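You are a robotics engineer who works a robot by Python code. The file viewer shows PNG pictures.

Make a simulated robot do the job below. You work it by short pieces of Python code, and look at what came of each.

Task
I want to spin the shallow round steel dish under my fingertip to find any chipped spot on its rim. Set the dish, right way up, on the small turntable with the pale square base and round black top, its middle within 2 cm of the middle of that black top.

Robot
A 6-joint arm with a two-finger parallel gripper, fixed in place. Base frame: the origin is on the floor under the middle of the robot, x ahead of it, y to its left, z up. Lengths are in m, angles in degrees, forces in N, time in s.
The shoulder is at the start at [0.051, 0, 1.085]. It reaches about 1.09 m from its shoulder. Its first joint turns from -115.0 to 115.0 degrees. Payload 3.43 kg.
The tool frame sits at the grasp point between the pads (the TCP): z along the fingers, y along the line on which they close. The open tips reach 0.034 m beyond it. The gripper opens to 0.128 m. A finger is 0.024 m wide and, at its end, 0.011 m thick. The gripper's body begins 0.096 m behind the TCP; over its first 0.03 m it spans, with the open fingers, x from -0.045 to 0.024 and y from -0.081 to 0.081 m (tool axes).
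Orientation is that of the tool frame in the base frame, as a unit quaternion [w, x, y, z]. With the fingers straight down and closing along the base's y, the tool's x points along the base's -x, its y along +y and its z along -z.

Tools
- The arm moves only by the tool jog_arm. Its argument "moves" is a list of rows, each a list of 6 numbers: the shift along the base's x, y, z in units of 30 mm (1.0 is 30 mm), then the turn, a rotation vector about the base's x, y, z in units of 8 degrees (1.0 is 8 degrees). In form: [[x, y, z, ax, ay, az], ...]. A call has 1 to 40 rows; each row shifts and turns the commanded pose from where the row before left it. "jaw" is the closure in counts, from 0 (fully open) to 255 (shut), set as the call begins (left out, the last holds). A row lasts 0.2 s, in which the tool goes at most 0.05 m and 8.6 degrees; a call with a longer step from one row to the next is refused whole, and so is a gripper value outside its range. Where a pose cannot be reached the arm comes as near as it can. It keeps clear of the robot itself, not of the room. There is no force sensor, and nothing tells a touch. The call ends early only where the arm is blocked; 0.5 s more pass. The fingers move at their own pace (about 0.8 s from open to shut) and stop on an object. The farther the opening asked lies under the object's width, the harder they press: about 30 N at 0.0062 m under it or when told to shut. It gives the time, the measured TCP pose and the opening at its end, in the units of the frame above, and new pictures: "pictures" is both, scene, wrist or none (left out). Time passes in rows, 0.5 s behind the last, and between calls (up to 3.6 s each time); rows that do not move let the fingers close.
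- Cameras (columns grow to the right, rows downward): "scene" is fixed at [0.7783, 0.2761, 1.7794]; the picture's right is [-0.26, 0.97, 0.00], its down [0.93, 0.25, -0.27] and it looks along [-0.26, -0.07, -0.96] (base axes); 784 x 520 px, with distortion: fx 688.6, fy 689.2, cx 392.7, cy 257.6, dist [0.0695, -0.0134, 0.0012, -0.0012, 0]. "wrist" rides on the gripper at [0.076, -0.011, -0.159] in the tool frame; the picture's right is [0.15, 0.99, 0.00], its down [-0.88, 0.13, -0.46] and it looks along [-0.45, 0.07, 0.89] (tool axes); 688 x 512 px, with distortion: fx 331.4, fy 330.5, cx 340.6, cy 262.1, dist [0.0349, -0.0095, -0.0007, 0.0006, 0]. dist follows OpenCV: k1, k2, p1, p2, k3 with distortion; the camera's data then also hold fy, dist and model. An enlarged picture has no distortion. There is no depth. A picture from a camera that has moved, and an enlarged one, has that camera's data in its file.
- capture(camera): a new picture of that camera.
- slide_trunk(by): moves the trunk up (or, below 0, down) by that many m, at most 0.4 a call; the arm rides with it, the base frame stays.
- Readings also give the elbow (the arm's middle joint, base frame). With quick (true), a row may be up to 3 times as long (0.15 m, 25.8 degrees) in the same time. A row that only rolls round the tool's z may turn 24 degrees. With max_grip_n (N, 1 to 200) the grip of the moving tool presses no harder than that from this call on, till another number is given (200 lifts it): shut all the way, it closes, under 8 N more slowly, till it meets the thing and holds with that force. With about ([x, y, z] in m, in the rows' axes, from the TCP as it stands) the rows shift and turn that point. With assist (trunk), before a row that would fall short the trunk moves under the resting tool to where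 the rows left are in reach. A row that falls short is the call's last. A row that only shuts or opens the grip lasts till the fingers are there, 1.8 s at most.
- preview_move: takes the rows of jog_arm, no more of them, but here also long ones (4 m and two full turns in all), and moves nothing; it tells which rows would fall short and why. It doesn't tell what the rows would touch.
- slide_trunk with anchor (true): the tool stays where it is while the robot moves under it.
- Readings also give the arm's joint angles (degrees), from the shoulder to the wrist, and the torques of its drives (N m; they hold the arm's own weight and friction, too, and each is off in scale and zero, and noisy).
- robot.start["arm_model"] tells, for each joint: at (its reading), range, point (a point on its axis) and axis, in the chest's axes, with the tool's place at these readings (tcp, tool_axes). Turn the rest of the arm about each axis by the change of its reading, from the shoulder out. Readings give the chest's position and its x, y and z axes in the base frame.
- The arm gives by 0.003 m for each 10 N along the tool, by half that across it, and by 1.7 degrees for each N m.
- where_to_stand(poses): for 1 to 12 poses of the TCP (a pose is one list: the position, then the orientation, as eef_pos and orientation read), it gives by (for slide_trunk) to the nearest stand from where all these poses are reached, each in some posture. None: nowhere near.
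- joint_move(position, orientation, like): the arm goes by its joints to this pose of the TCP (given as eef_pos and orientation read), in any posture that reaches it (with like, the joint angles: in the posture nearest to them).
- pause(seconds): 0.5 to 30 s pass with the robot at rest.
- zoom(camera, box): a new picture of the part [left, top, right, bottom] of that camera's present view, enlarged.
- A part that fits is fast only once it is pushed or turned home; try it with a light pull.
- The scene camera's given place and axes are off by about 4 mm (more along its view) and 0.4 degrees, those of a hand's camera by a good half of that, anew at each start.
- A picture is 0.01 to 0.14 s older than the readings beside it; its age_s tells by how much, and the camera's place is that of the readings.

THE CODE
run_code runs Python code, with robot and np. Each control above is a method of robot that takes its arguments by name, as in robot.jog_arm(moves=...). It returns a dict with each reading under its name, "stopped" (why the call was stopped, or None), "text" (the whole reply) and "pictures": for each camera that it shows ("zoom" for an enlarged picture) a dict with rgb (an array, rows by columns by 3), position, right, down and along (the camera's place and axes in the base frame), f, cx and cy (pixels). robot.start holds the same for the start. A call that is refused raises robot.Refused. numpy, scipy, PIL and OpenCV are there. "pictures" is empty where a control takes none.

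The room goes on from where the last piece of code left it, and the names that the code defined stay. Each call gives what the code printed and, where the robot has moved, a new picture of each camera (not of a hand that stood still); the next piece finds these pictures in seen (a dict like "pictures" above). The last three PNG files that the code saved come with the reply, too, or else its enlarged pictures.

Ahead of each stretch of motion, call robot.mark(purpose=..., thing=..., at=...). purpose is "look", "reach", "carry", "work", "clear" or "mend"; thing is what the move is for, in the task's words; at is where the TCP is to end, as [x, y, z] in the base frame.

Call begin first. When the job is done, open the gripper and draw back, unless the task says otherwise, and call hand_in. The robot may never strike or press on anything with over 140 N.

Request:
begin()

```text
The code runs in /workdir/runs/start0.
clock: 0.0
eef_pos: [0.4809, -0.1085, 1.1121]
orientation: [0.001, 0.0, 1.0, 0.001]
width: 0.1283
joint angles: [14.2, 0.5, 0.0, 114.7, 0.0, 64.8, -14.1]
joint torques: [-0.28, -14.52, -0.86, -11.69, 0.04, 0.0, -0.07]
elbow: [0.0944, -0.0125, 1.5064]
trunk travel left (down, up): [-0.6, 0.19]
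chest position: [0.0507, -0.0001, 1.0854]
chest axes: [[1.0, 0.0, 0.0], [0.0, 1.0, 0.0], [0.0, 0.0, 1.0]]
at 0 s; pictures: scene, wrist
```

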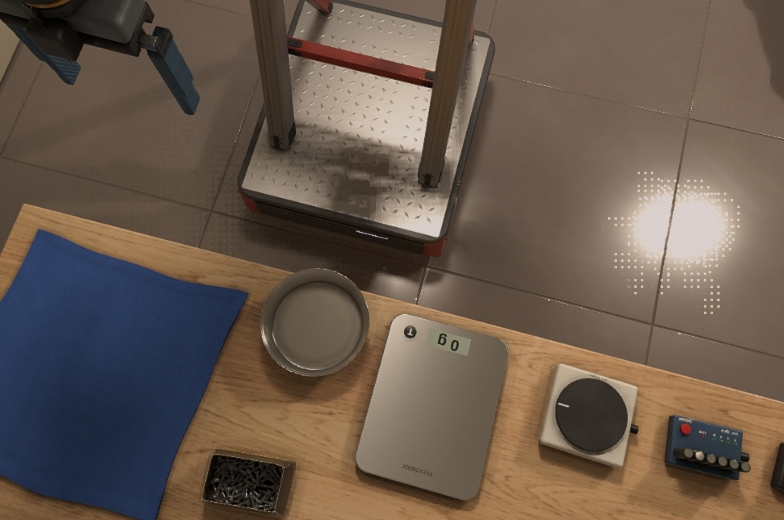

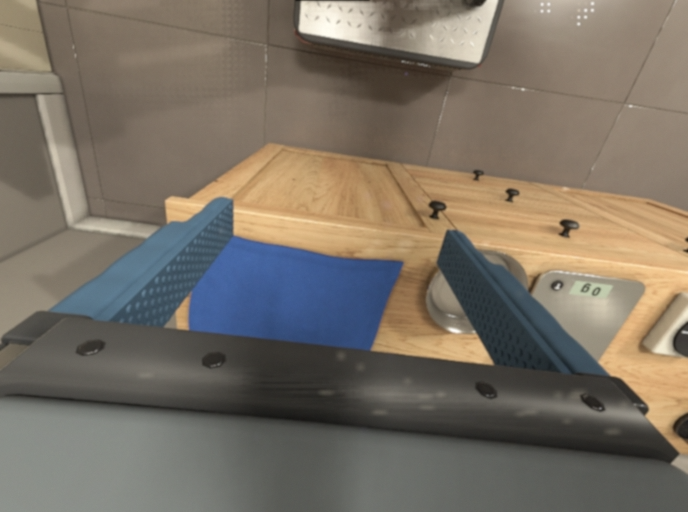

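```python
import numpy as np, cv2
from PIL import Image
s=robot.start
print({k:v for k,v in s.items() if k not in('pictures',)})
for c,p in s['pictures'].items():
    print(c,{k:v for k,v in p.items() if k!='rgb'})
z1=robot.zoom(camera='scene',box=[240,250,400,400])
z2=robot.zoom(camera='scene',box=[510,340,670,490])
z3=robot.zoom(camera='wrist',box=[400,200,688,400])
for z in (z1,z2,z3):
    print({k:v for k,v in z['pictures']['zoom'].items() if k!='rgb'}, z['pictures']['zoom']['rgb'].shape)
```

```text
{'stopped': None, 'text': 'clock: 0.0\neef_pos: [0.4809, -0.1085, 1.1121]\norientation: [0.001, 0.0, 1.0, 0.001]\nwidth: 0.1283\njoint angles: [14.2, 0.5, 0.0, 114.7, 0.0, 64.8, -14.1]\njoint torques: [-0.28, -14.52, -0.86, -11.69, 0.04, 0.0, -0.07]\nelbow: [0.0944, -0.0125, 1.5064]\ntrunk travel left (down, up): [-0.6, 0.19]\nchest position: [0.0507, -0.0001, 1.0854]\nchest axes: [[1.0, 0.0, 0.0], [0.0, 1.0, 0.0], [0.0, 0.0, 1.0]]', 'clock': 0.0, 'eef_pos': [0.4809, -0.1085, 1.1121], 'orientation': [0.001, 0.0, 1.0, 0.001], 'width': 0.1283, 'joint angles': [14.2, 0.5, 0.0, 114.7, 0.0, 64.8, -14.1], 'joint torques': [-0.28, -14.52, -0.86, -11.69, 0.04, 0.0, -0.07], 'elbow': [0.0944, -0.0125, 1.5064], 'trunk travel left (down, up)': [-0.6, 0.19], 'chest position': [0.0507, -0.0001, 1.0854], 'chest axes': [[1.0, 0.0, 0.0], [0.0, 1.0, 0.0], [0.0, 0.0, 1.0]], 'arm_model': {'at': [14.15, 0.54, 0.0, 114.65, 0.0, 64.8, -14.15], 'range': [[-112.0, 112.0], [-18.0, 155.0], [0.0, 0.0], [2.0, 147.0], [-164.0, 164.0], [-115.0, 115.0], [-172.0, 172.0]], 'point': [[0.0, 0.0, -0.0999], [0.0, 0.0, 0.0001], [0.0011, -0.0003, 0.1261], [0.0436, -0.011, 0.4197], [0.1785, -0.045, 0.3996], [0.4291, -0.1082, 0.278], [0.4291, -0.1082, 0.208]], 'axis': [[0.0, 0.0, -1.0], [0.2445, 0.9697, 0.0], [0.0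, 0.0, 0.0], [0.2445, 0.9697, 0.0], [0.8774, -0.2212, -0.4257], [0.2445, 0.9697, 0.0], [0.0, -0.0001, -1.0]], 'slides': [False, False, False, False, False, False, False], 'tcp': [0.4291, -0.1082, 0.027], 'tool_axes': [[-1.0, 0.0, 0.0], [0.0, 1.0, -0.0001], [0.0, -0.0001, -1.0]]}}
scene {'position': array([0.7783, 0.2761, 1.7794]), 'right': array([-0.2593,  0.9658,  0.    ]), 'down': array([ 0.9302,  0.2498, -0.2689]), 'along': array([-0.2597, -0.0697, -0.9632]), 'f': 688.6, 'cx': 392.7, 'cy': 257.6, 'fy': 689.2, 'dist': array([ 0.0695, -0.0134,  0.0012, -0.0012,  0.    ]), 'model': 'radial', 'age_s': 0.036}
wrist {'position': array([ 0.4045, -0.1204,  1.2721]), 'right': array([-0.1461,  0.9892,  0.    ]), 'down': array([0.8805, 0.13  , 0.4558]), 'along': array([ 0.4509,  0.0667, -0.89  ]), 'f': 331.4, 'cx': 340.6, 'cy': 262.1, 'fy': 330.5, 'dist': array([ 0.0349, -0.0095, -0.0007,  0.0006,  0.    ]), 'model': 'radial', 'age_s': 0.029}
{'position': array([0.7783, 0.2761, 1.7794]), 'right': array([-0.2593,  0.9658,  0.    ]), 'down': array([ 0.9302,  0.2498, -0.2689]), 'along': array([-0.2597, -0.0697, -0.9632]), 'f': 2399.2, 'cx': 644.1, 'cy': 26.6, 'age_s': 0.036} (521, 784, 3)
{'position': array([0.7783, 0.2761, 1.7794]), 'right': array([-0.2593,  0.9658,  0.    ]), 'down': array([ 0.9302,  0.2498, -0.2689]), 'along': array([-0.2597, -0.0697, -0.9632]), 'f': 2412.2, 'cx': -292.3, 'cy': -284.7, 'age_s': 0.036} (521, 784, 3)
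{'position': array([ 0.4045, -0.1204,  1.2721]), 'right': array([-0.1461,  0.9892,  0.    ]), 'down': array([0.8805, 0.13  , 0.4558]), 'along': array([ 0.4509,  0.0667, -0.89  ]), 'f': 817.0, 'cx': -145.5, 'cy': 161.9, 'age_s': 0.029} (510, 688, 3)
at 0 s; pictures: 002_zoom.png, 003_zoom.png, 004_zoom.png
```

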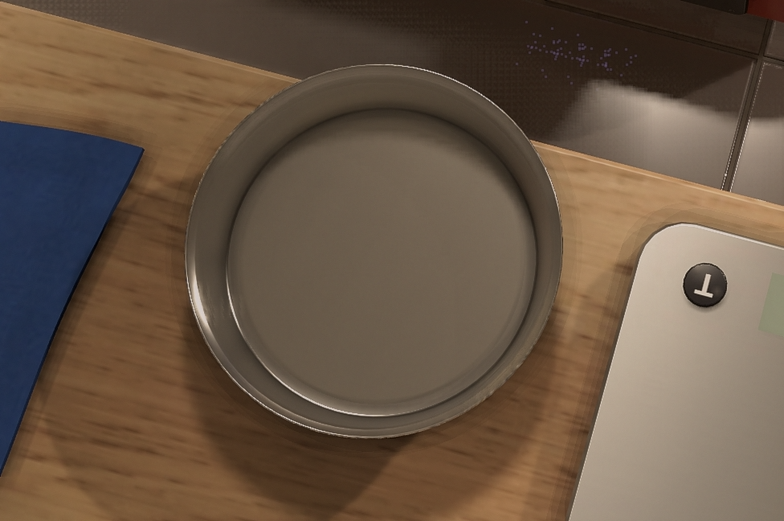

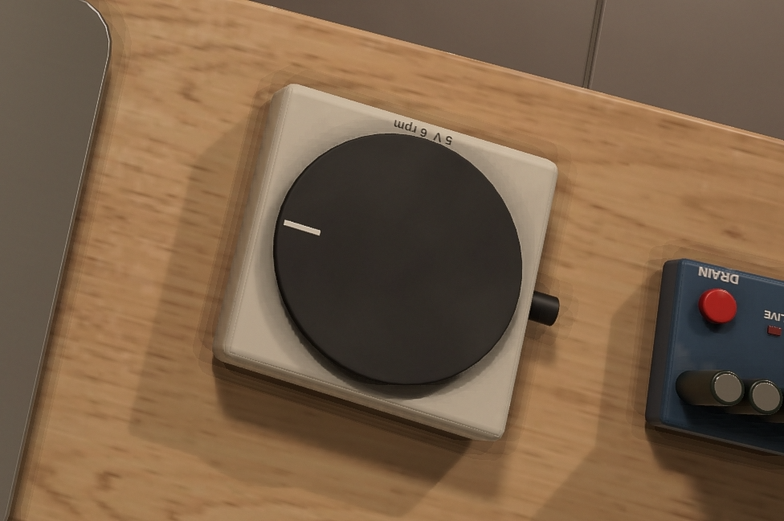

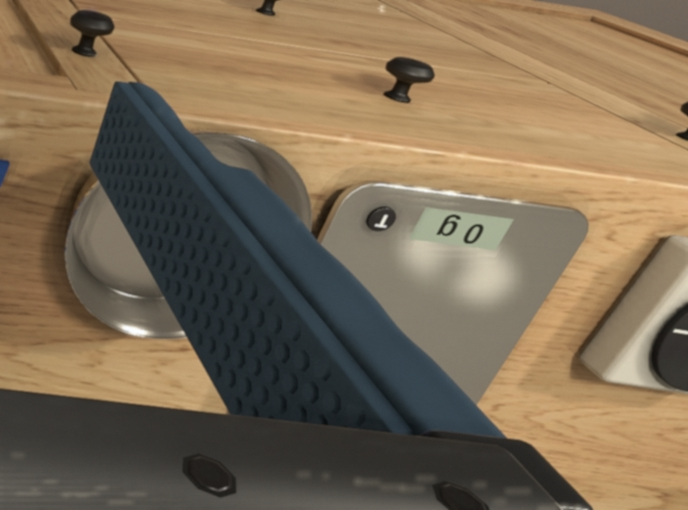

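```python
def ray(p,u,v):
    if 'dist' in p and p.get('dist') is not None:
        K=np.array([[p['f'],0,p['cx']],[0,p.get('fy',p['f']),p['cy']],[0,0,1]])
        x,y=cv2.undistortPoints(np.array([[[u,v]]],float),K,np.array(p['dist'],float))[0,0]
    else:
        x=(u-p['cx'])/p['f'];y=(v-p['cy'])/p['f']
    d=x*np.array(p['right'])+y*np.array(p['down'])+np.array(p['along'])
    return np.array(p['position']),d/np.linalg.norm(d)
def onz(p,u,v,z):
    o,d=ray(p,u,v);return o+d*(z-o[2])/d[2]
def proj(p,P):
    P=np.atleast_2d(P)-p['position']
    c=np.stack([P@p['right'],P@p['down'],P@p['along']],1)
    K=np.array([[p['f'],0,p['cx']],[0,p.get('fy',p['f']),p['cy']],[0,0,1]])
    dist=np.array(p['dist'],float) if p.get('dist') is not None else np.zeros(5)
    return cv2.projectPoints(c,np.zeros(3),np.zeros(3),K,dist)[0][:,0]
def tri(*obs):
    A=np.zeros((3,3));b=np.zeros(3);rs=[]
    for p,u,v in obs:
        o,d=ray(p,u,v);M=np.eye(3)-np.outer(d,d);A+=M;b+=M@o;rs.append((o,M))
    X=np.linalg.solve(A,b)
    return X.round(4),[round(float(np.linalg.norm(M@(X-o))),4) for o,M in rs]
S0=s['pictures']['scene'];W0=s['pictures']['wrist']
Z1,Z2,Z3=[z['pictures']['zoom'] for z in (z1,z2,z3)]
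print('tare',tri((Z1,705,285),(Z3,381,218)))
print('cloth',tri((Z1,144,149),(W0,403,261)))
print('cloth2',tri((S0,39,230),(W0,235,237)))
print('counter corner',tri((S0,24,205),(W0,166,198)))
print('tt mark',tri((Z2,284,223),(Z3,674,332)))
z4=robot.zoom(camera='wrist',box=[600,260,688,380])
z5=robot.zoom(camera='wrist',box=[415,240,545,345])
z6=robot.zoom(camera='scene',box=[620,360,784,520])
Z4,Z5=[z['pictures']['zoom'] for z in (z4,z5)]
```

```text
tare (array([0.6208, 0.2563, 0.8215]), [0.0036, 0.0036])
cloth (array([0.6228, 0.015 , 0.8035]), [0.0039, 0.0039])
cloth2 (array([ 0.6108, -0.2546,  0.8535]), [0.0189, 0.0189])
counter corner (array([ 0.5771, -0.3474,  0.7976]), [0.0032, 0.0032])
tt mark (array([0.6658, 0.4703, 0.8418]), [0.0038, 0.0038])
at 0 s; pictures: 005_zoom.png, 006_zoom.png, 007_zoom.png
```

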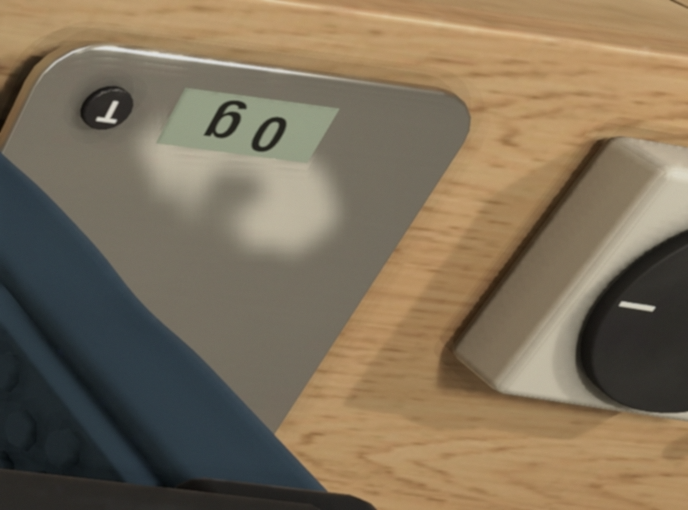

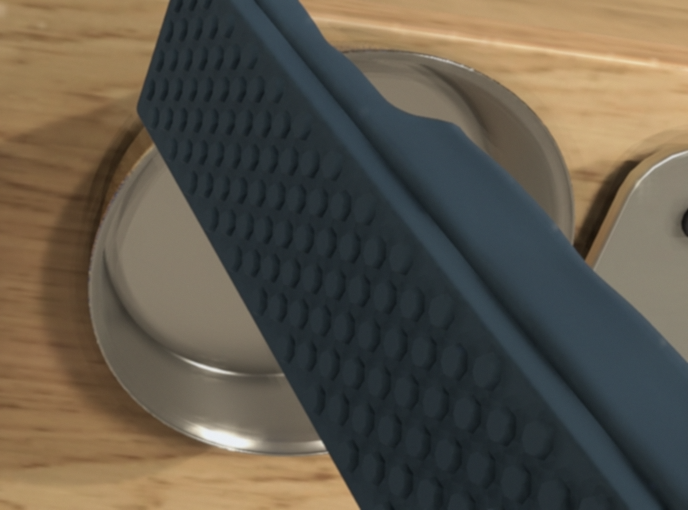

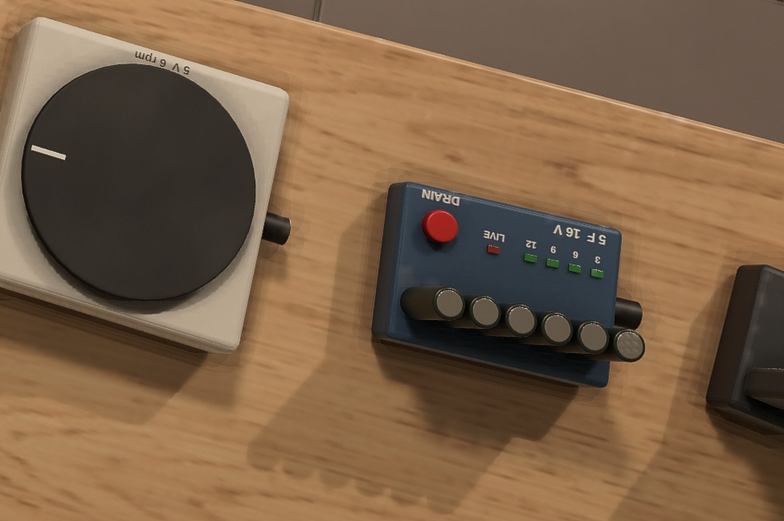

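```python
from scipy.optimize import least_squares
def circ(P):
    P=np.array(P)[:,:2];A=np.c_[2*P,np.ones(len(P))];x=np.linalg.lstsq(A,(P**2).sum(1),rcond=None)[0]
    r=np.sqrt(x[2]+x[0]**2+x[1]**2);return x[:2].round(4),round(r,4),round(np.std(np.linalg.norm(P-x[:2],axis=1)),4)
rimS=[(380,64),(303,79),(240,123),(200,182),(185,254),(200,325),(250,395),(310,429),(365,438),(450,420),(520,365),(556,295),(563,240),(535,143),(470,86)]
floS=[(385,108),(300,135),(245,192),(226,262),(245,335),(300,393),(375,416),(460,393),(520,325),(537,260),(515,180),(455,125)]
rimW=[(90,290),(103,350),(150,412),(230,450),(300,454),(350,49),(430,56),(510,100),(560,165),(575,225),(100,225),(125,175)]
floW=[(105,265),(125,320),(180,361),(250,375)]
for z in (0.80,0.81,0.82,0.83,0.84,0.85):
    print(z,'rimS',circ([onz(Z1,*q,z) for q in rimS]),'rimW',circ([onz(Z5,*q,z) for q in rimW]),'floS',circ([onz(Z1,*q,z) for q in floS]))
ttS=[(398,133),(340,147),(295,188),(276,250),(293,318),(340,366),(400,383),(465,368),(508,322),(522,270),(505,200),(460,152)]
for z in (0.83,0.84,0.85): print(z,circ([onz(Z2,*q,z) for q in ttS]))
print('edge',[onz(S0,*q,0.8).round(3) for q in [(24,205),(200,247),(400,298),(600,354),(780,402)]])
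print('scale',[onz(S0,*q,0.82).round(3) for q in [(392,320),(357,465),(507,345),(476,495)]])
print('tt base',[onz(Z2,*q,0.832).round(3) for q in [(290,85),(556,162),(500,438),(222,350)]])
```

```text
0.8 rimS (array([0.6342, 0.1221]), np.float64(0.0782), np.float64(0.0003)) rimW (array([0.6719, 0.1483]), np.float64(0.0823), np.float64(0.0009)) floS (array([0.6385, 0.1266]), np.float64(0.0639), np.float64(0.0003))
0.81 rimS (array([0.6357, 0.1237]), np.float64(0.0774), np.float64(0.0003)) rimW (array([0.6662, 0.1426]), np.float64(0.0806), np.float64(0.0008)) floS (array([0.6399, 0.1281]), np.float64(0.0633), np.float64(0.0003))
0.82 rimS (array([0.6371, 0.1253]), np.float64(0.0766), np.float64(0.0003)) rimW (array([0.6605, 0.1369]), np.float64(0.0789), np.float64(0.0008)) floS (array([0.6414, 0.1296]), np.float64(0.0626), np.float64(0.0003))
0.83 rimS (array([0.6386, 0.1269]), np.float64(0.0758), np.float64(0.0003)) rimW (array([0.6549, 0.1312]), np.float64(0.0771), np.float64(0.0008)) floS (array([0.6428, 0.1311]), np.float64(0.062), np.float64(0.0003))
0.84 rimS (array([0.6401, 0.1284]), np.float64(0.075), np.float64(0.0003)) rimW (array([0.6492, 0.1255]), np.float64(0.0754), np.float64(0.0008)) floS (array([0.6442, 0.1327]), np.float64(0.0613), np.float64(0.0003))
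0.85 rimS (array([0.6415, 0.13  ]), np.float64(0.0742), np.float64(0.0003)) rimW (array([0.6436, 0.1198]), np.float64(0.0736), np.float64(0.0008)) floS (array([0.6456, 0.1342]), np.float64(0.0606), np.float64(0.0003))
0.83 (array([0.6622, 0.5202]), np.float64(0.0472), np.float64(0.0006))
0.84 (array([0.6634, 0.5177]), np.float64(0.0467), np.float64(0.0006))
0.85 (array([0.6647, 0.5151]), np.float64(0.0462), np.float64(0.0006))
edge [array([ 0.577, -0.342,  0.8  ]), array([ 0.572, -0.073,  0.8  ]), array([0.57 , 0.231, 0.8  ]), array([0.575, 0.525, 0.8  ]), array([0.574, 0.77 , 0.8  ])]
scale [array([0.608, 0.229, 0.82 ]), array([0.807, 0.235, 0.82 ]), array([0.6  , 0.393, 0.82 ]), array([0.802, 0.396, 0.82 ])]
tt base [array([0.609, 0.466, 0.832]), array([0.611, 0.572, 0.832]), array([0.718, 0.569, 0.832]), array([0.714, 0.461, 0.832])]
at 0 s; pictures: none, as the robot has not moved
```

```python
from scipy.spatial.transform import Rotation as R
def Rq(q): return R.from_quat([q[1],q[2],q[3],q[0]])
def qR(r): q=r.as_quat();return [q[3],q[0],q[1],q[2]]
Rdown=Rq([0,0,1,0])
z7=robot.zoom(camera='scene',box=[0,0,220,146])
tilt=17
Rg=R.from_euler('x',tilt,degrees=True)*Rdown
print(Rg.as_matrix().round(3))
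def rows_path(p0,r0,p1,r1,n,ease=True):
    t=np.linspace(0,1,n+1)
    if ease: t=0.5*(1-np.cos(np.pi*t))*0.7+0.3*t
    rv=(r1*r0.inv()).as_rotvec(degrees=True)
    return [list(np.r_[(np.array(p1)-p0)*d/0.03,rv*d/8]) for d in np.diff(t)]
tip=np.array([0.641,0.127-0.068,0.816]);az=Rg.as_matrix()[:,2]
G=tip-0.034*az;PG=G-0.09*az;print(G,PG)
p0=np.array(s['eef_pos']);r0=Rq(s['orientation'])
rows=rows_path(p0,r0,PG,Rg,10)+rows_path(PG,Rg,G,Rg,4)+[[0,0,3,0,0,0],[0.7,13,0,0,0,0],[0,0,-1.6,0,0,0]]
print(robot.preview_move(moves=rows)['text'])
```

```text
[[-1.     0.     0.   ]
 [ 0.     0.956  0.292]
 [ 0.     0.292 -0.956]]
[0.641      0.04905936 0.84851436] [0.641      0.02274591 0.93458179]
every row is in reach
at 0 s; pictures: scene, wrist, 008_zoom.png
```

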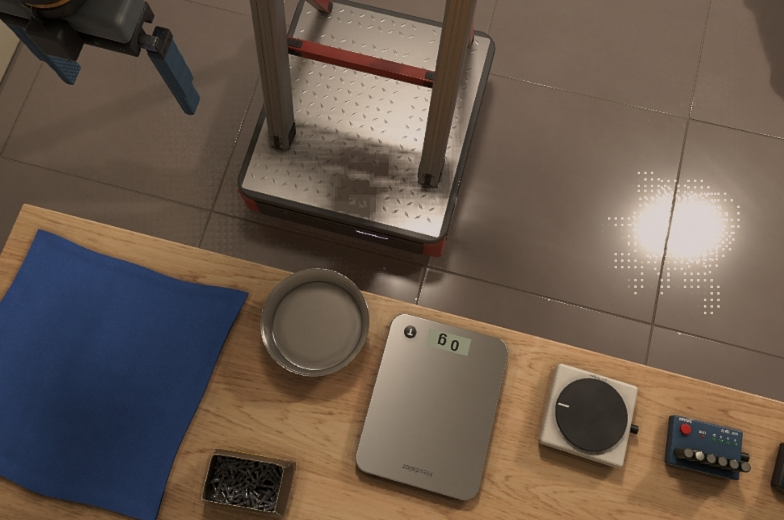

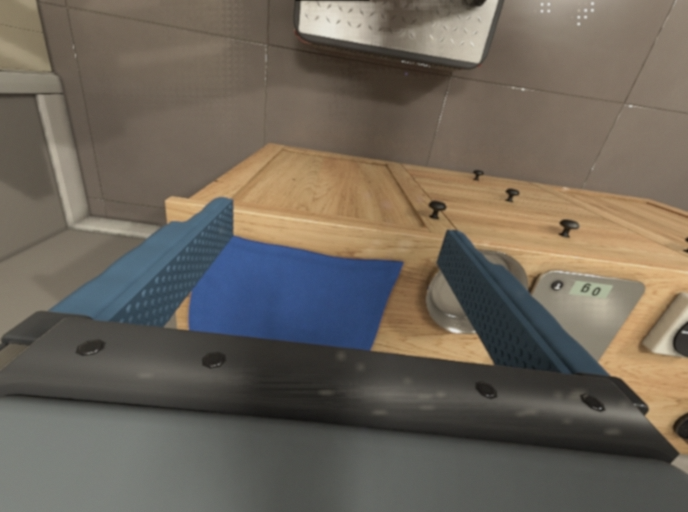

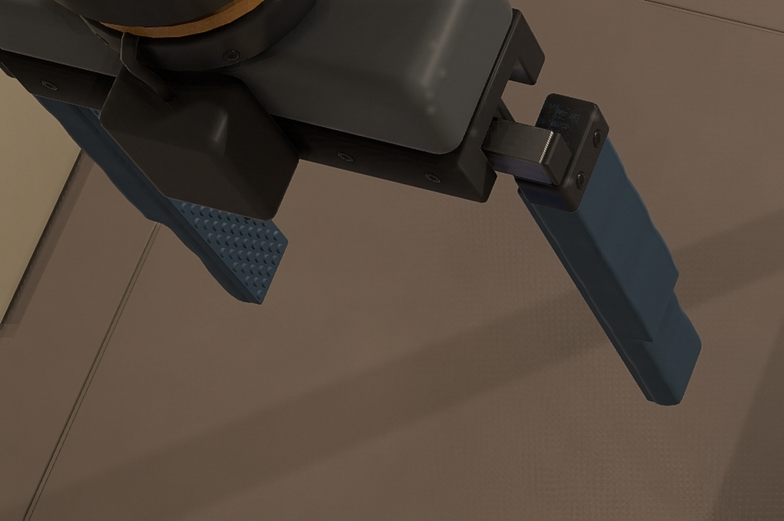

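```python
robot.mark(purpose='reach',thing='shallow round steel dish',at=[float(x) for x in G])
r1=robot.jog_arm(moves=rows_path(p0,r0,PG,Rg,10),jaw=175,pictures='both')
print(r1['text'])
cmdP,cmdR=PG.copy(),Rg
W1=r1['pictures']['wrist'];S1=r1['pictures']['scene']
print({k:v for k,v in W1.items() if k!='rgb'})
```

```text
clock: 2.5
eef_pos: [0.6388, 0.0244, 0.9351]
orientation: [-0.002, -0.001, 0.99, 0.144]
width: 0.0405
joint angles: [4.5, 30.9, 0.0, 100.9, 21.2, 51.8, -18.3]
joint torques: [0.33, -26.08, -0.35, -9.58, 0.42, 0.08, -0.09]
elbow: [0.3023, -0.0204, 1.4233]
joints allow a turn about the tool's z of: [190.0, -150.0]
trunk travel left (down, up): [-0.6, 0.19]
chest position: [0.0506, -0.0, 1.0855]
chest axes: [[1.0, 0.0, 0.0001], [0.0, 1.0, -0.0001], [-0.0001, 0.0001, 1.0]]
{'position': array([ 0.5631, -0.0316,  1.0845]), 'right': array([-0.1473,  0.9481,  0.2818]), 'down': array([ 0.8821, -0.0031,  0.4711]), 'along': array([ 0.4476,  0.3179, -0.8358]), 'f': 331.4, 'cx': 340.6, 'cy': 262.1, 'fy': 330.5, 'dist': array([ 0.0349, -0.0095, -0.0007,  0.0006,  0.    ]), 'model': 'radial', 'age_s': 0.034}
at 2 s; pictures: scene, wrist
```

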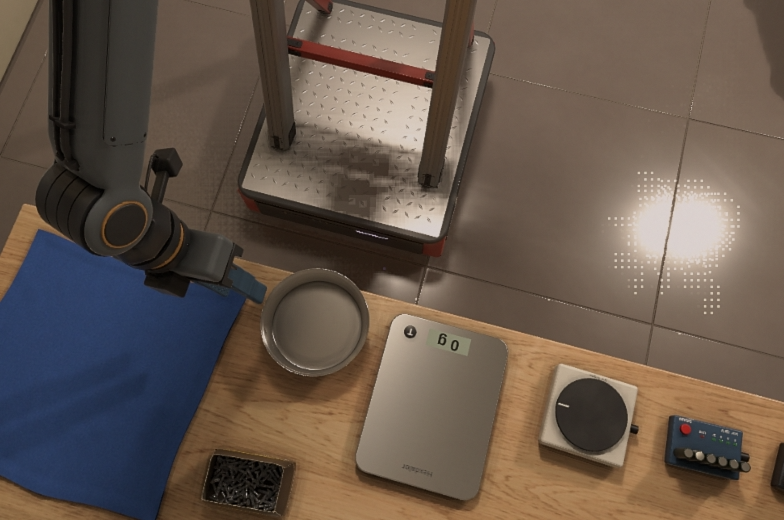

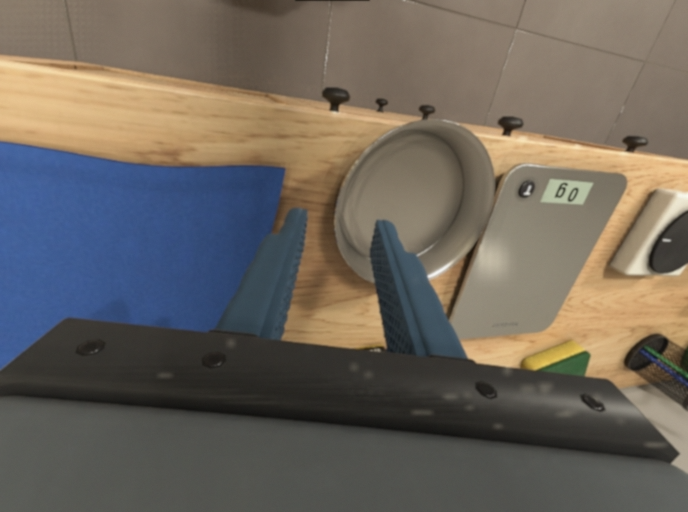

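```python
Z8=robot.zoom(camera='wrist',box=[300,105,540,290])['pictures']['zoom']
Z9=robot.zoom(camera='wrist',box=[570,170,688,290])['pictures']['zoom']
Z10=robot.zoom(camera='wrist',box=[490,150,640,260])['pictures']['zoom']
print(tri((Z1,705,285),(W1,527,188.5)),tri((Z1,144,149),(W1,285,168)),tri((W0,403,261),(W1,285,168)),tri((Z3,381,218),(W1,527,188.5)))
```

```text
(array([0.6196, 0.2576, 0.8177]), [0.0024, 0.0024]) (array([0.6224, 0.0153, 0.8014]), [0.0034, 0.0034]) (array([0.6241, 0.0119, 0.806 ]), [0.0005, 0.0005]) (array([0.6207, 0.2494, 0.8255]), [0.001, 0.001])
at 2 s; pictures: 013_zoom.png, 014_zoom.png, 015_zoom.png
```

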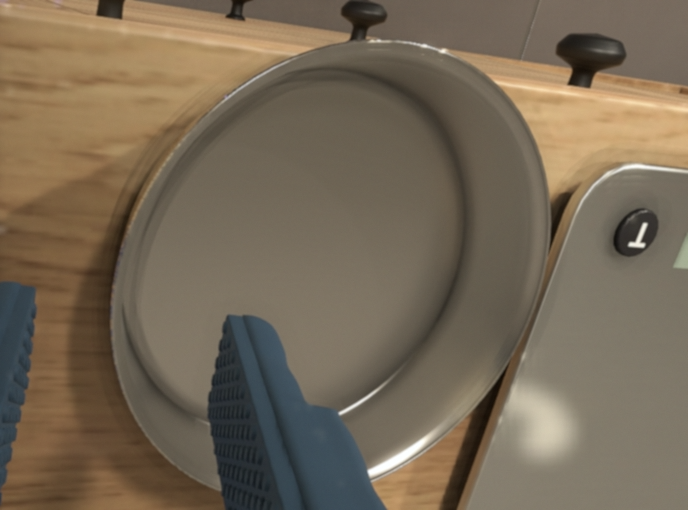

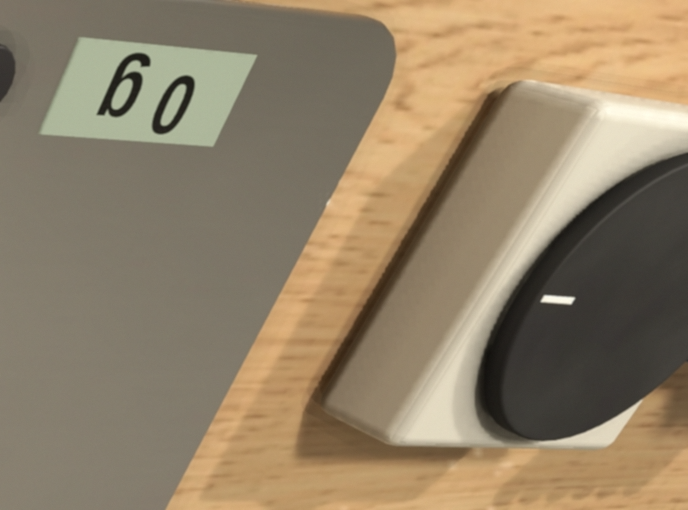

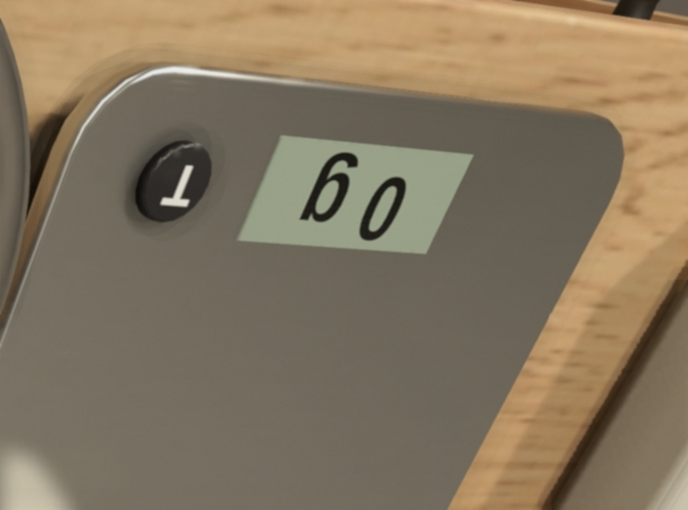

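```python
rimW1=[(380,40),(300,55),(230,93),(175,148),(135,210),(115,275),(112,335),(130,410),(170,462),(215,489),(375,478),(440,440),(500,377),(535,305),(551,225),(540,150),(505,92),(450,53)]
floW1=[(335,70),(400,88),(450,140),(467,210),(455,285),(415,352),(370,397),(340,414),(205,422),(160,390),(130,335),(127,275)]
for z in (0.80,0.805,0.81,0.83,0.835,0.84,0.845,0.85):
    print(z,'rimS',circ([onz(Z1,*q,z) for q in rimS])[:2],'rimW0',circ([onz(Z5,*q,z) for q in rimW])[:2],'rimW1',circ([onz(Z8,*q,z) for q in rimW1]))
for z in (0.795,0.80,0.805,0.81,0.815):
    print(z,'floS',circ([onz(Z1,*q,z) for q in floS])[:2],'floW1',circ([onz(Z8,*q,z) for q in floW1]))
print('mark',tri((Z2,302,228),(Z9,558,300)),tri((Z2,302,228),(Z4,637,306)),tri((Z4,637,306),(Z9,558,300)))
Z11=robot.zoom(camera='scene',box=[385,305,515,390])['pictures']['zoom']
```

```text
0.8 rimS (array([0.6342, 0.1221]), np.float64(0.0782)) rimW0 (array([0.6719, 0.1483]), np.float64(0.0823)) rimW1 (array([0.6594, 0.1513]), np.float64(0.0885), np.float64(0.0004))
0.805 rimS (array([0.6349, 0.1229]), np.float64(0.0778)) rimW0 (array([0.669 , 0.1454]), np.float64(0.0815)) rimW1 (array([0.6577, 0.1481]), np.float64(0.0869), np.float64(0.0004))
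0.81 rimS (array([0.6357, 0.1237]), np.float64(0.0774)) rimW0 (array([0.6662, 0.1426]), np.float64(0.0806)) rimW1 (array([0.656 , 0.1449]), np.float64(0.0853), np.float64(0.0004))
0.83 rimS (array([0.6386, 0.1269]), np.float64(0.0758)) rimW0 (array([0.6549, 0.1312]), np.float64(0.0771)) rimW1 (array([0.6493, 0.132 ]), np.float64(0.0791), np.float64(0.0003))
0.835 rimS (array([0.6393, 0.1276]), np.float64(0.0754)) rimW0 (array([0.652 , 0.1283]), np.float64(0.0762)) rimW1 (array([0.6476, 0.1288]), np.float64(0.0776), np.float64(0.0003))
0.84 rimS (array([0.6401, 0.1284]), np.float64(0.075)) rimW0 (array([0.6492, 0.1255]), np.float64(0.0754)) rimW1 (array([0.6459, 0.1256]), np.float64(0.076), np.float64(0.0003))
0.845 rimS (array([0.6408, 0.1292]), np.float64(0.0746)) rimW0 (array([0.6464, 0.1227]), np.float64(0.0745)) rimW1 (array([0.6442, 0.1224]), np.float64(0.0745), np.float64(0.0003))
0.85 rimS (array([0.6415, 0.13  ]), np.float64(0.0742)) rimW0 (array([0.6436, 0.1198]), np.float64(0.0736)) rimW1 (array([0.6425, 0.1192]), np.float64(0.0729), np.float64(0.0003))
0.795 floS (array([0.6378, 0.1258]), np.float64(0.0642)) floW1 (array([0.6507, 0.1353]), np.float64(0.0678), np.float64(0.0005))
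0.8 floS (array([0.6385, 0.1266]), np.float64(0.0639)) floW1 (array([0.6492, 0.1324]), np.float64(0.0666), np.float64(0.0005))
0.805 floS (array([0.6392, 0.1273]), np.float64(0.0636)) floW1 (array([0.6477, 0.1295]), np.float64(0.0654), np.float64(0.0004))
0.81 floS (array([0.6399, 0.1281]), np.float64(0.0633)) floW1 (array([0.6461, 0.1266]), np.float64(0.0643), np.float64(0.0004))
0.815 floS (array([0.6406, 0.1289]), np.float64(0.0629)) floW1 (array([0.6446, 0.1237]), np.float64(0.0631), np.float64(0.0004))
mark (array([0.6647, 0.4796, 0.8374]), [0.0027, 0.0027]) (array([0.6655, 0.4777, 0.8407]), [0.0035, 0.0035]) (array([0.6671, 0.4746, 0.8399]), [0.0012, 0.0012])
at 2 s; pictures: 016_zoom.png
```

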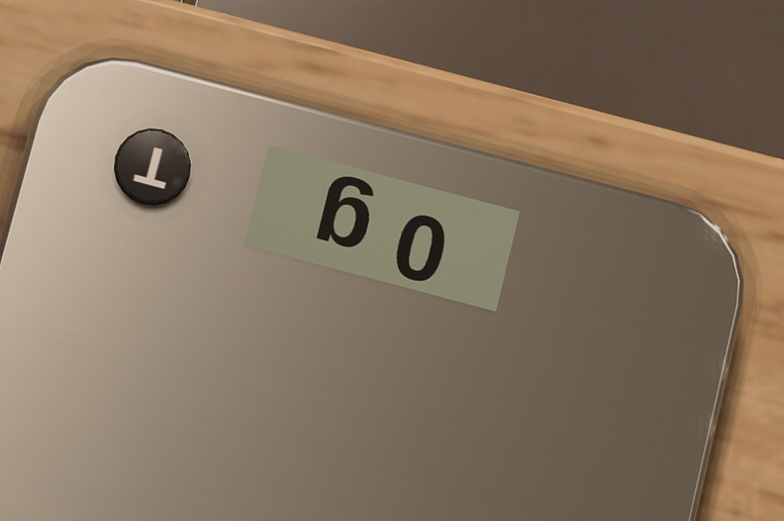

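```python
pts={'d1':[(Z11,269,146,'S'),(Z10,281,135,'W1'),(Z4,185,88,'W0')],
'd2':[(Z11,520,211,'S'),(Z10,474,155,'W1'),(Z4,339,109,'W0')],
'd3':[(Z11,496,311,'S'),(Z10,427,254,'W1'),(Z4,312,162,'W0')],
'd4':[(Z11,245,246,'S'),(Z10,237,240,'W1'),(Z4,157,143,'W0')],
'mark':[(Z2,302,228,'S'),(Z9,558,300,'W1'),(Z4,637,306,'W0')],
'cloth':[(Z1,144,149,'S'),(W1,285,168,'W1'),(W0,403,261,'W0')],
'corner':[(S0,24,205,'S'),(W0,166,198,'W0')]}
Rw={'W0':r0,'W1':Rq(r1['orientation'])}
def corr(p,k,x):
    q=dict(p)
    if k=='S': dp=x[0:3];dr=R.from_rotvec(x[3:6])
    else:
        dp=Rw[k].apply(x[6:9]);dr=R.from_rotvec(Rw[k].apply(x[9:12]))
    q['position']=p['position']+dp
    for a in('right','down','along'): q[a]=dr.apply(p[a])
    return q
names=list(pts)
X0=np.concatenate([tri(*[o[:3] for o in pts[n]])[0] for n in names])
circs={'rim':[(Z1,rimS,'S'),(Z5,rimW,'W0'),(Z8,rimW1,'W1')],'flo':[(Z1,floS,'S'),(Z8,floW1,'W1')]}
def res(x):
    r=list(x[0:3]/0.004)+list(x[3:6]/0.007)+list(x[6:9]/0.0025)+list(x[9:12]/0.004)
    for i,n in enumerate(names):
        P=x[20+3*i:23+3*i]
        for p,u,v,k in pts[n]:
            r+=list((proj(corr(p,k,x),P)[0]-[u,v])/p['f']/(0.0008 if k=='S' else 0.002))
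    for j,n in enumerate(circs):
        c=x[12+4*j:16+4*j]
        for p,L,k in circs[n]:
            q=corr(p,k,x)
            r+=[(np.linalg.norm(onz(q,*uv,c[2])[:2]-c[:2])-c[3])/0.0012 for uv in L]
    return np.array(r)
x0=np.r_[np.zeros(12),0.645,0.124,0.843,0.075,0.645,0.124,0.813,0.063,X0]
sol=least_squares(res,x0);x=sol.x;xb=x
cov=np.linalg.inv(sol.jac.T@sol.jac);sd=np.sqrt(np.diag(cov))
print(sol.cost,x[:12].round(4));print('rim',x[12:16].round(4),sd[12:16].round(4),'flo',x[16:20].round(4))
for i,n in enumerate(names):print(n,x[20+3*i:23+3*i].round(4),sd[20+3*i:23+3*i].round(4))
zt=x[20+3*4+2]
print('tt',circ([onz(corr(Z2,'S',x),*q,zt) for q in ttS]))
```

```text
10.341200312643005 [ 0.0005 -0.0018  0.0001 -0.0011 -0.0012  0.0041  0.0002  0.0024  0.
  0.0022  0.0043 -0.004 ]
rim [0.6429 0.1254 0.8437 0.0747] [0.0025 0.0024 0.0025 0.0004] flo [0.6428 0.1256 0.8155 0.0629]
d1 [0.6073 0.2798 0.8204] [0.0025 0.0026 0.0027]
d2 [0.607  0.3396 0.8203] [0.0025 0.0026 0.0027]
d3 [0.6307 0.3401 0.8206] [0.0025 0.0026 0.0027]
d4 [0.6313 0.2804 0.8202] [0.0025 0.0026 0.0027]
mark [0.663  0.4769 0.8384] [0.0026 0.0029 0.0026]
cloth [0.6231 0.0146 0.8034] [0.0025 0.0024 0.0032]
corner [ 0.5795 -0.3521  0.7909] [0.003  0.0037 0.0047]
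tt (array([0.6639, 0.5147]), np.float64(0.0467), np.float64(0.0006))
at 2 s; pictures: none, as the robot has not moved
```

```python
Rg2=R.from_euler('x',19,degrees=True)*Rdown
az=Rg2.as_matrix()[:,2]
tip=np.array([0.6435,0.1254-0.0652,0.818]);G=tip-0.034*az;print(G)
robot.mark(purpose='reach',thing='shallow round steel dish',at=[float(v) for v in G])
r2=robot.jog_arm(moves=rows_path(cmdP,cmdR,G,Rg2,6),pictures='both')
cmdP,cmdR=G.copy(),Rg2
print(r2['text'])
W2=r2['pictures']['wrist']
Z12=robot.zoom(camera='wrist',box=[240,90,560,330])['pictures']['zoom']
Z13=robot.zoom(camera='scene',box=[210,250,390,390])['pictures']['zoom']
```

```text
[0.6435     0.04913068 0.85014763]
clock: 4.2
eef_pos: [0.6423, 0.0481, 0.8483]
orientation: [0.0, -0.001, 0.987, 0.162]
width: 0.0405
joint angles: [3.1, 38.8, 0.0, 102.0, 27.5, 43.6, -24.0]
joint torques: [-0.76, -28.79, -0.65, -8.76, 0.42, 0.08, -0.07]
elbow: [0.3443, -0.0138, 1.3872]
joints allow a turn about the tool's z of: [190.0, -140.0]
trunk travel left (down, up): [-0.6, 0.19]
chest position: [0.0508, -0.0001, 1.0855]
chest axes: [[1.0, 0.0, -0.0001], [0.0, 1.0, 0.0], [0.0001, 0.0, 1.0]]
at 4 s; pictures: scene, wrist, 018_zoom.png, 019_zoom.png
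```

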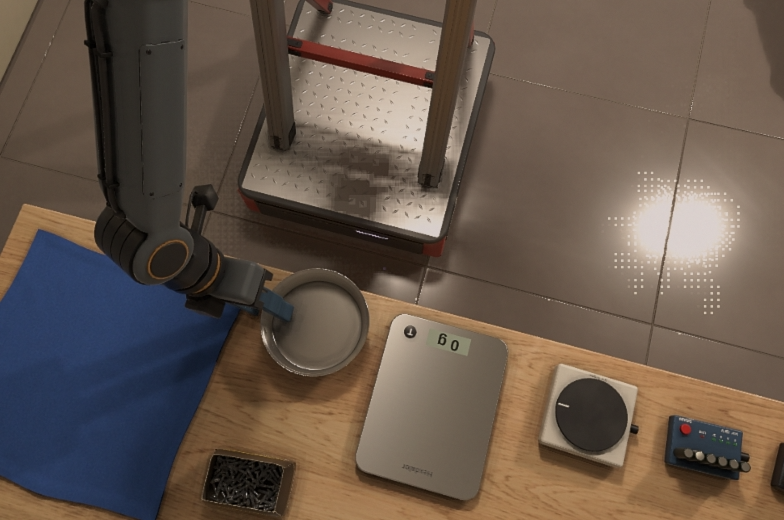

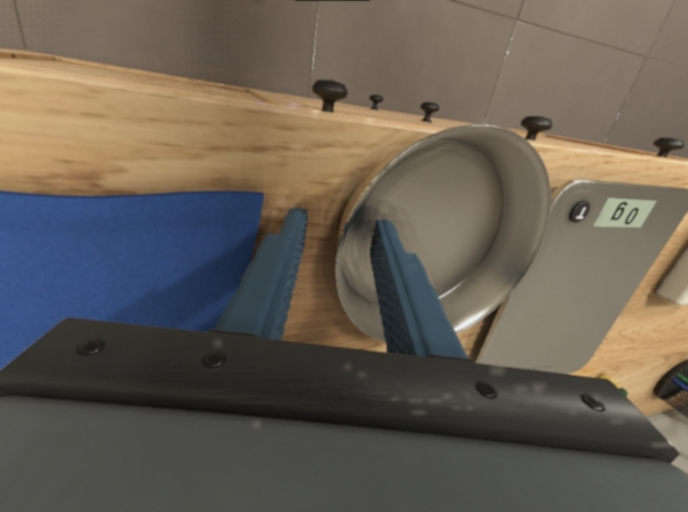

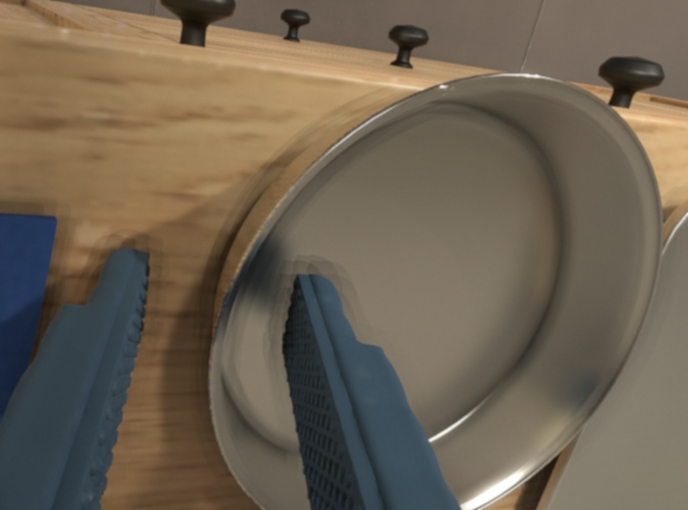

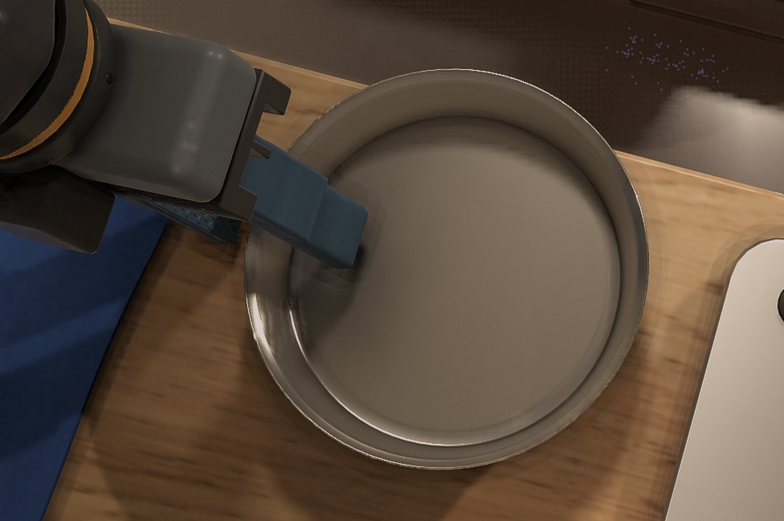

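```python
rimW2=[(520,73),(440,86),(370,119),(300,177),(250,243),(218,315),(208,385),(220,450),(245,495),(490,503),(550,460),(600,402),(640,330),(662,250),(656,185),(630,130),(580,88)]
Rw['W2']=Rq(r2['orientation'])
for z in (0.838,0.843,0.848): print(z,circ([onz(corr(Z12,'W2',xb),*q,z) for q in rimW2]))
r3=robot.jog_arm(moves=[[0]*6],jaw=255,pictures='both')
print(r3['text'])
Z14=robot.zoom(camera='wrist',box=[240,90,560,330])['pictures']['zoom']
Z15=robot.zoom(camera='scene',box=[210,250,390,390])['pictures']['zoom']
```

```text
0.838 (array([0.6462, 0.1298]), np.float64(0.0773), np.float64(0.0003))
0.843 (array([0.6437, 0.1254]), np.float64(0.0748), np.float64(0.0003))
0.848 (array([0.6412, 0.1209]), np.float64(0.0724), np.float64(0.0003))
clock: 5.2
eef_pos: [0.6427, 0.0486, 0.8487]
orientation: [-0.002, 0.001, 0.986, 0.167]
width: 0.0051
joint angles: [3.3, 39.0, 0.0, 101.8, 28.2, 44.2, -24.4]
joint torques: [1.19, -26.54, -0.56, -8.4, -0.28, 0.05, -0.14]
elbow: [0.3442, -0.018, 1.3836]
joints allow a turn about the tool's z of: [190.0, -140.0]
trunk travel left (down, up): [-0.6, 0.19]
chest position: [0.0507, -0.0, 1.0855]
chest axes: [[1.0, 0.0001, 0.0], [-0.0001, 1.0, -0.0001], [0.0, 0.0001, 1.0]]
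at 5 s; pictures: scene, wrist, 022_zoom.png, 023_zoom.png
```

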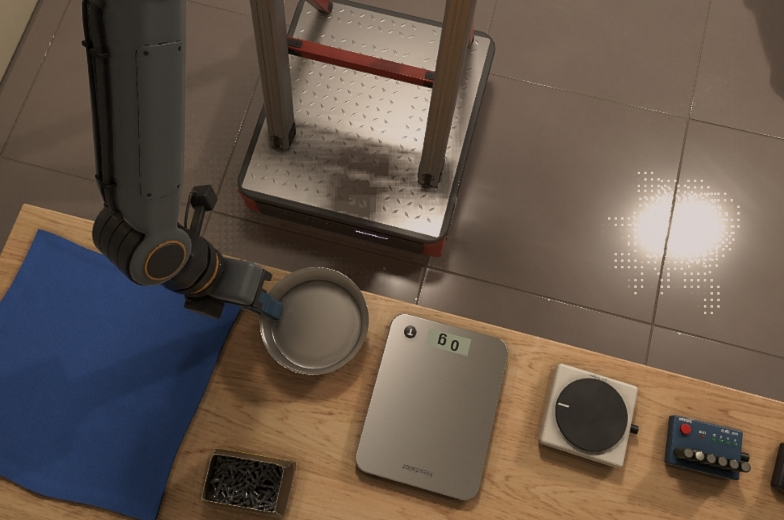

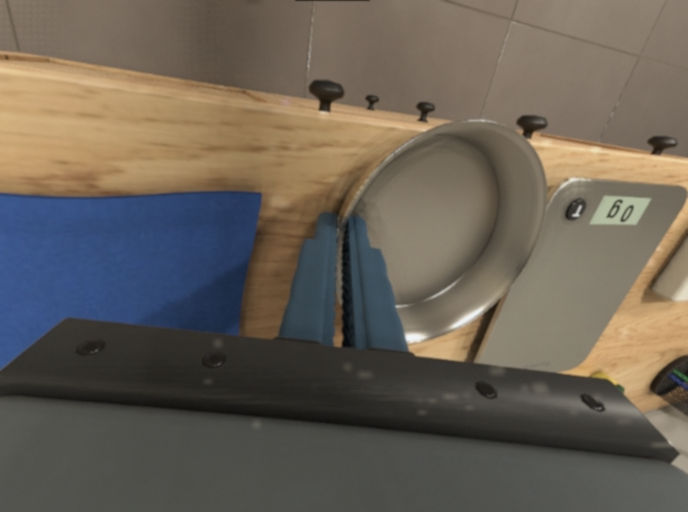

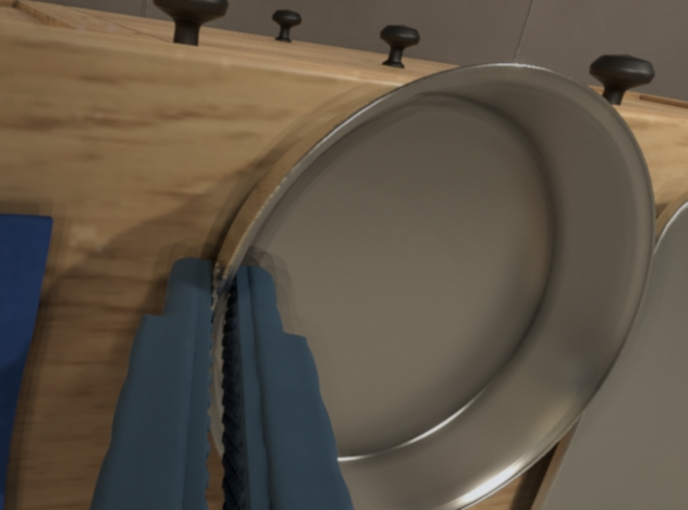

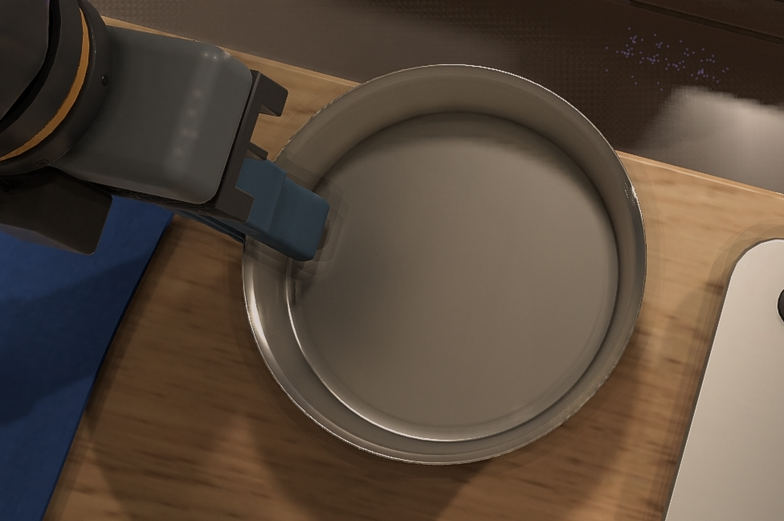

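```python
TT=np.array([0.664,0.515,0.8385])
dishC=np.array([0.642,0.125])
place=cmdP+np.r_[TT[:2]-dishC,TT[2]-0.802]
robot.mark(purpose='carry',thing='shallow round steel dish',at=[float(v) for v in place])
L=cmdP+np.array([0.001,0.012,0.075])
rows=rows_path(cmdP,cmdR,L,cmdR,5)
dy=np.array([0,0,0.1,0.4,0.5])*0.012/0.03
for rr,d in zip(rows,dy): rr[1]=d
r4=robot.jog_arm(moves=rows,pictures='both');cmdP=L
print(r4['text'])
Z16=robot.zoom(camera='wrist',box=[240,90,560,330])['pictures']['zoom']
Z17=robot.zoom(camera='scene',box=[210,250,390,390])['pictures']['zoom']
```

```text
clock: 6.6
eef_pos: [0.6432, 0.0623, 0.925]
orientation: [-0.001, -0.001, 0.987, 0.162]
width: 0.0051
joint angles: [1.7, 32.1, 0.0, 100.9, 24.4, 50.4, -18.0]
joint torques: [0.26, -29.1, -0.66, -11.36, 0.78, 0.38, -0.06]
elbow: [0.3065, -0.0075, 1.4194]
joints allow a turn about the tool's z of: [190.0, -150.0]
trunk travel left (down, up): [-0.6, 0.19]
chest position: [0.0509, -0.0001, 1.0854]
chest axes: [[1.0, 0.0, -0.0001], [0.0, 1.0, 0.0], [0.0001, 0.0, 1.0]]
at 7 s; pictures: scene, wrist, 026_zoom.png, 027_zoom.png
```

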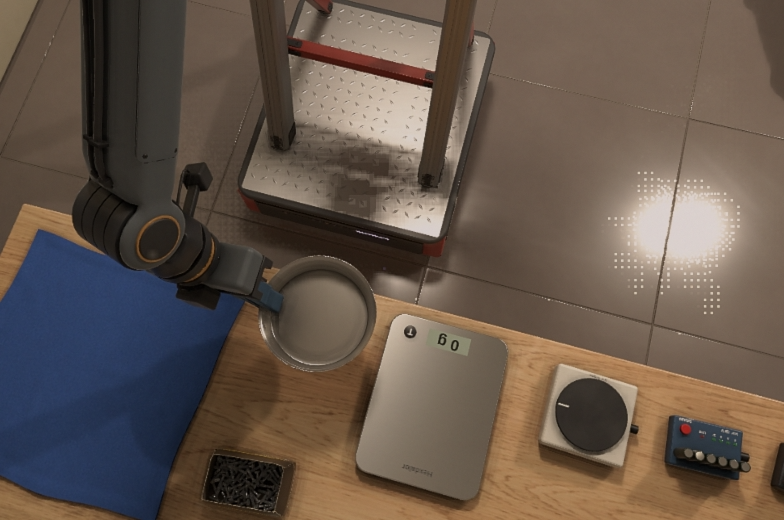

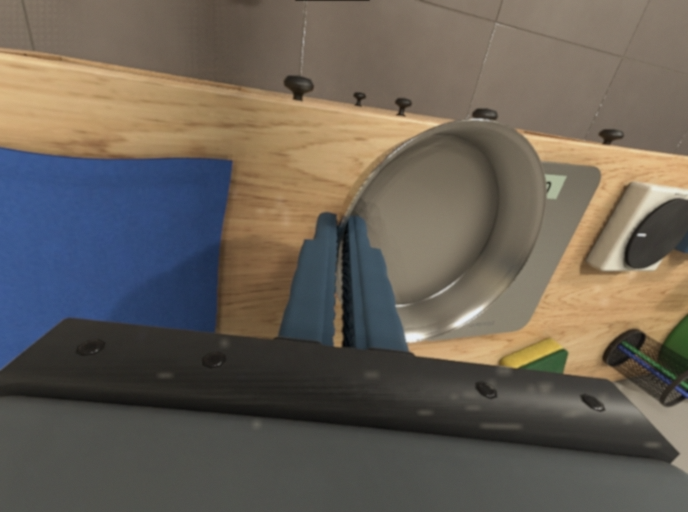

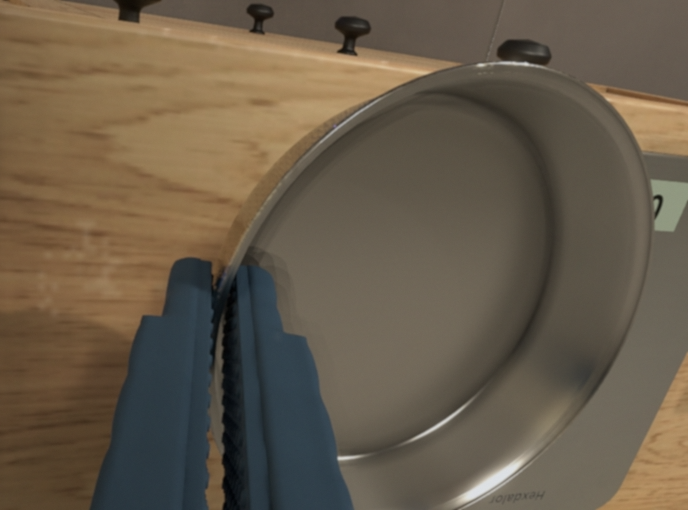

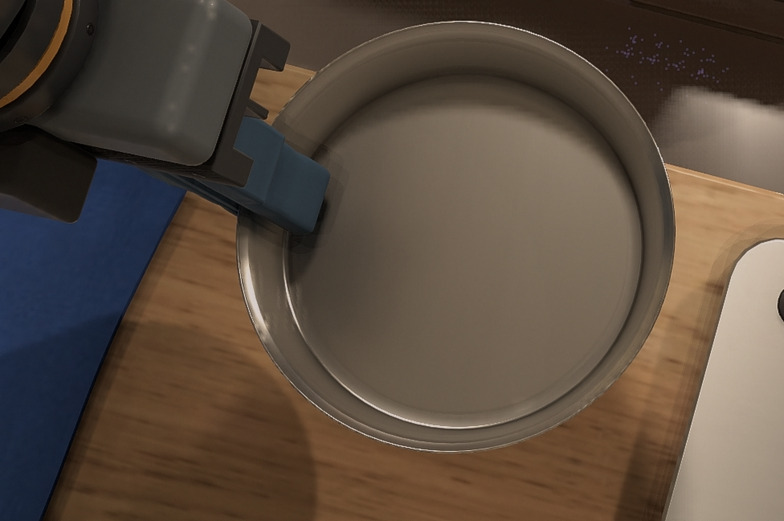

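```python
Rw['W4']=Rq(r4['orientation'])
rimW4=[(510,62),(440,72),(370,100),(300,160),(255,220),(480,494),(545,455),(595,393),(632,320),(652,230),(643,160),(610,108),(560,72)]
rimS4=[(468,21),(390,33),(320,72),(280,115),(237,240),(255,335),(310,403),(380,441),(455,452),(540,435),(615,383),(662,310),(675,230),(660,150),(615,80),(545,34)]
def fit3(obs,c0,Rr=0.0747):
    def f(x):
        n=np.array([x[3],x[4],1.]);n/=np.linalg.norm(n);r=[]
        for p,L in obs:
            for uv in L:
                o,d=ray(p,*uv);P=o+d*((x[:3]-o)@n)/(d@n);r.append(np.linalg.norm(P-x[:3])-Rr)
        return r
    so=least_squares(f,np.r_[c0,0,0]);return so.x[:3].round(4),np.degrees(so.x[3:]).round(1),np.std(so.fun).round(4)
print(fit3([(corr(Z16,'W4',xb),rimW4),(corr(Z17,'S',xb),rimS4)],[0.643,0.137,0.92]))
print(fit3([(corr(Z16,'W4',xb),rimW4)],[0.643,0.137,0.92]))
print('before grip',fit3([(corr(Z12,'W2',xb),rimW2),(corr(Z1,'S',xb),rimS)],[0.643,0.137,0.84]))
Z18=robot.zoom(camera='wrist',box=[570,170,688,290])['pictures']['zoom']
```

```text
(array([0.6428, 0.1378, 0.9195]), array([-0.3,  1.6]), np.float64(0.0008))
(array([0.6435, 0.1458, 0.9108]), array([-2.5, -0.8]), np.float64(0.0007))
before grip (array([0.6431, 0.1253, 0.8434]), array([-0.1,  0.2]), np.float64(0.0004))
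at 7 s; pictures: 029_zoom.png
```

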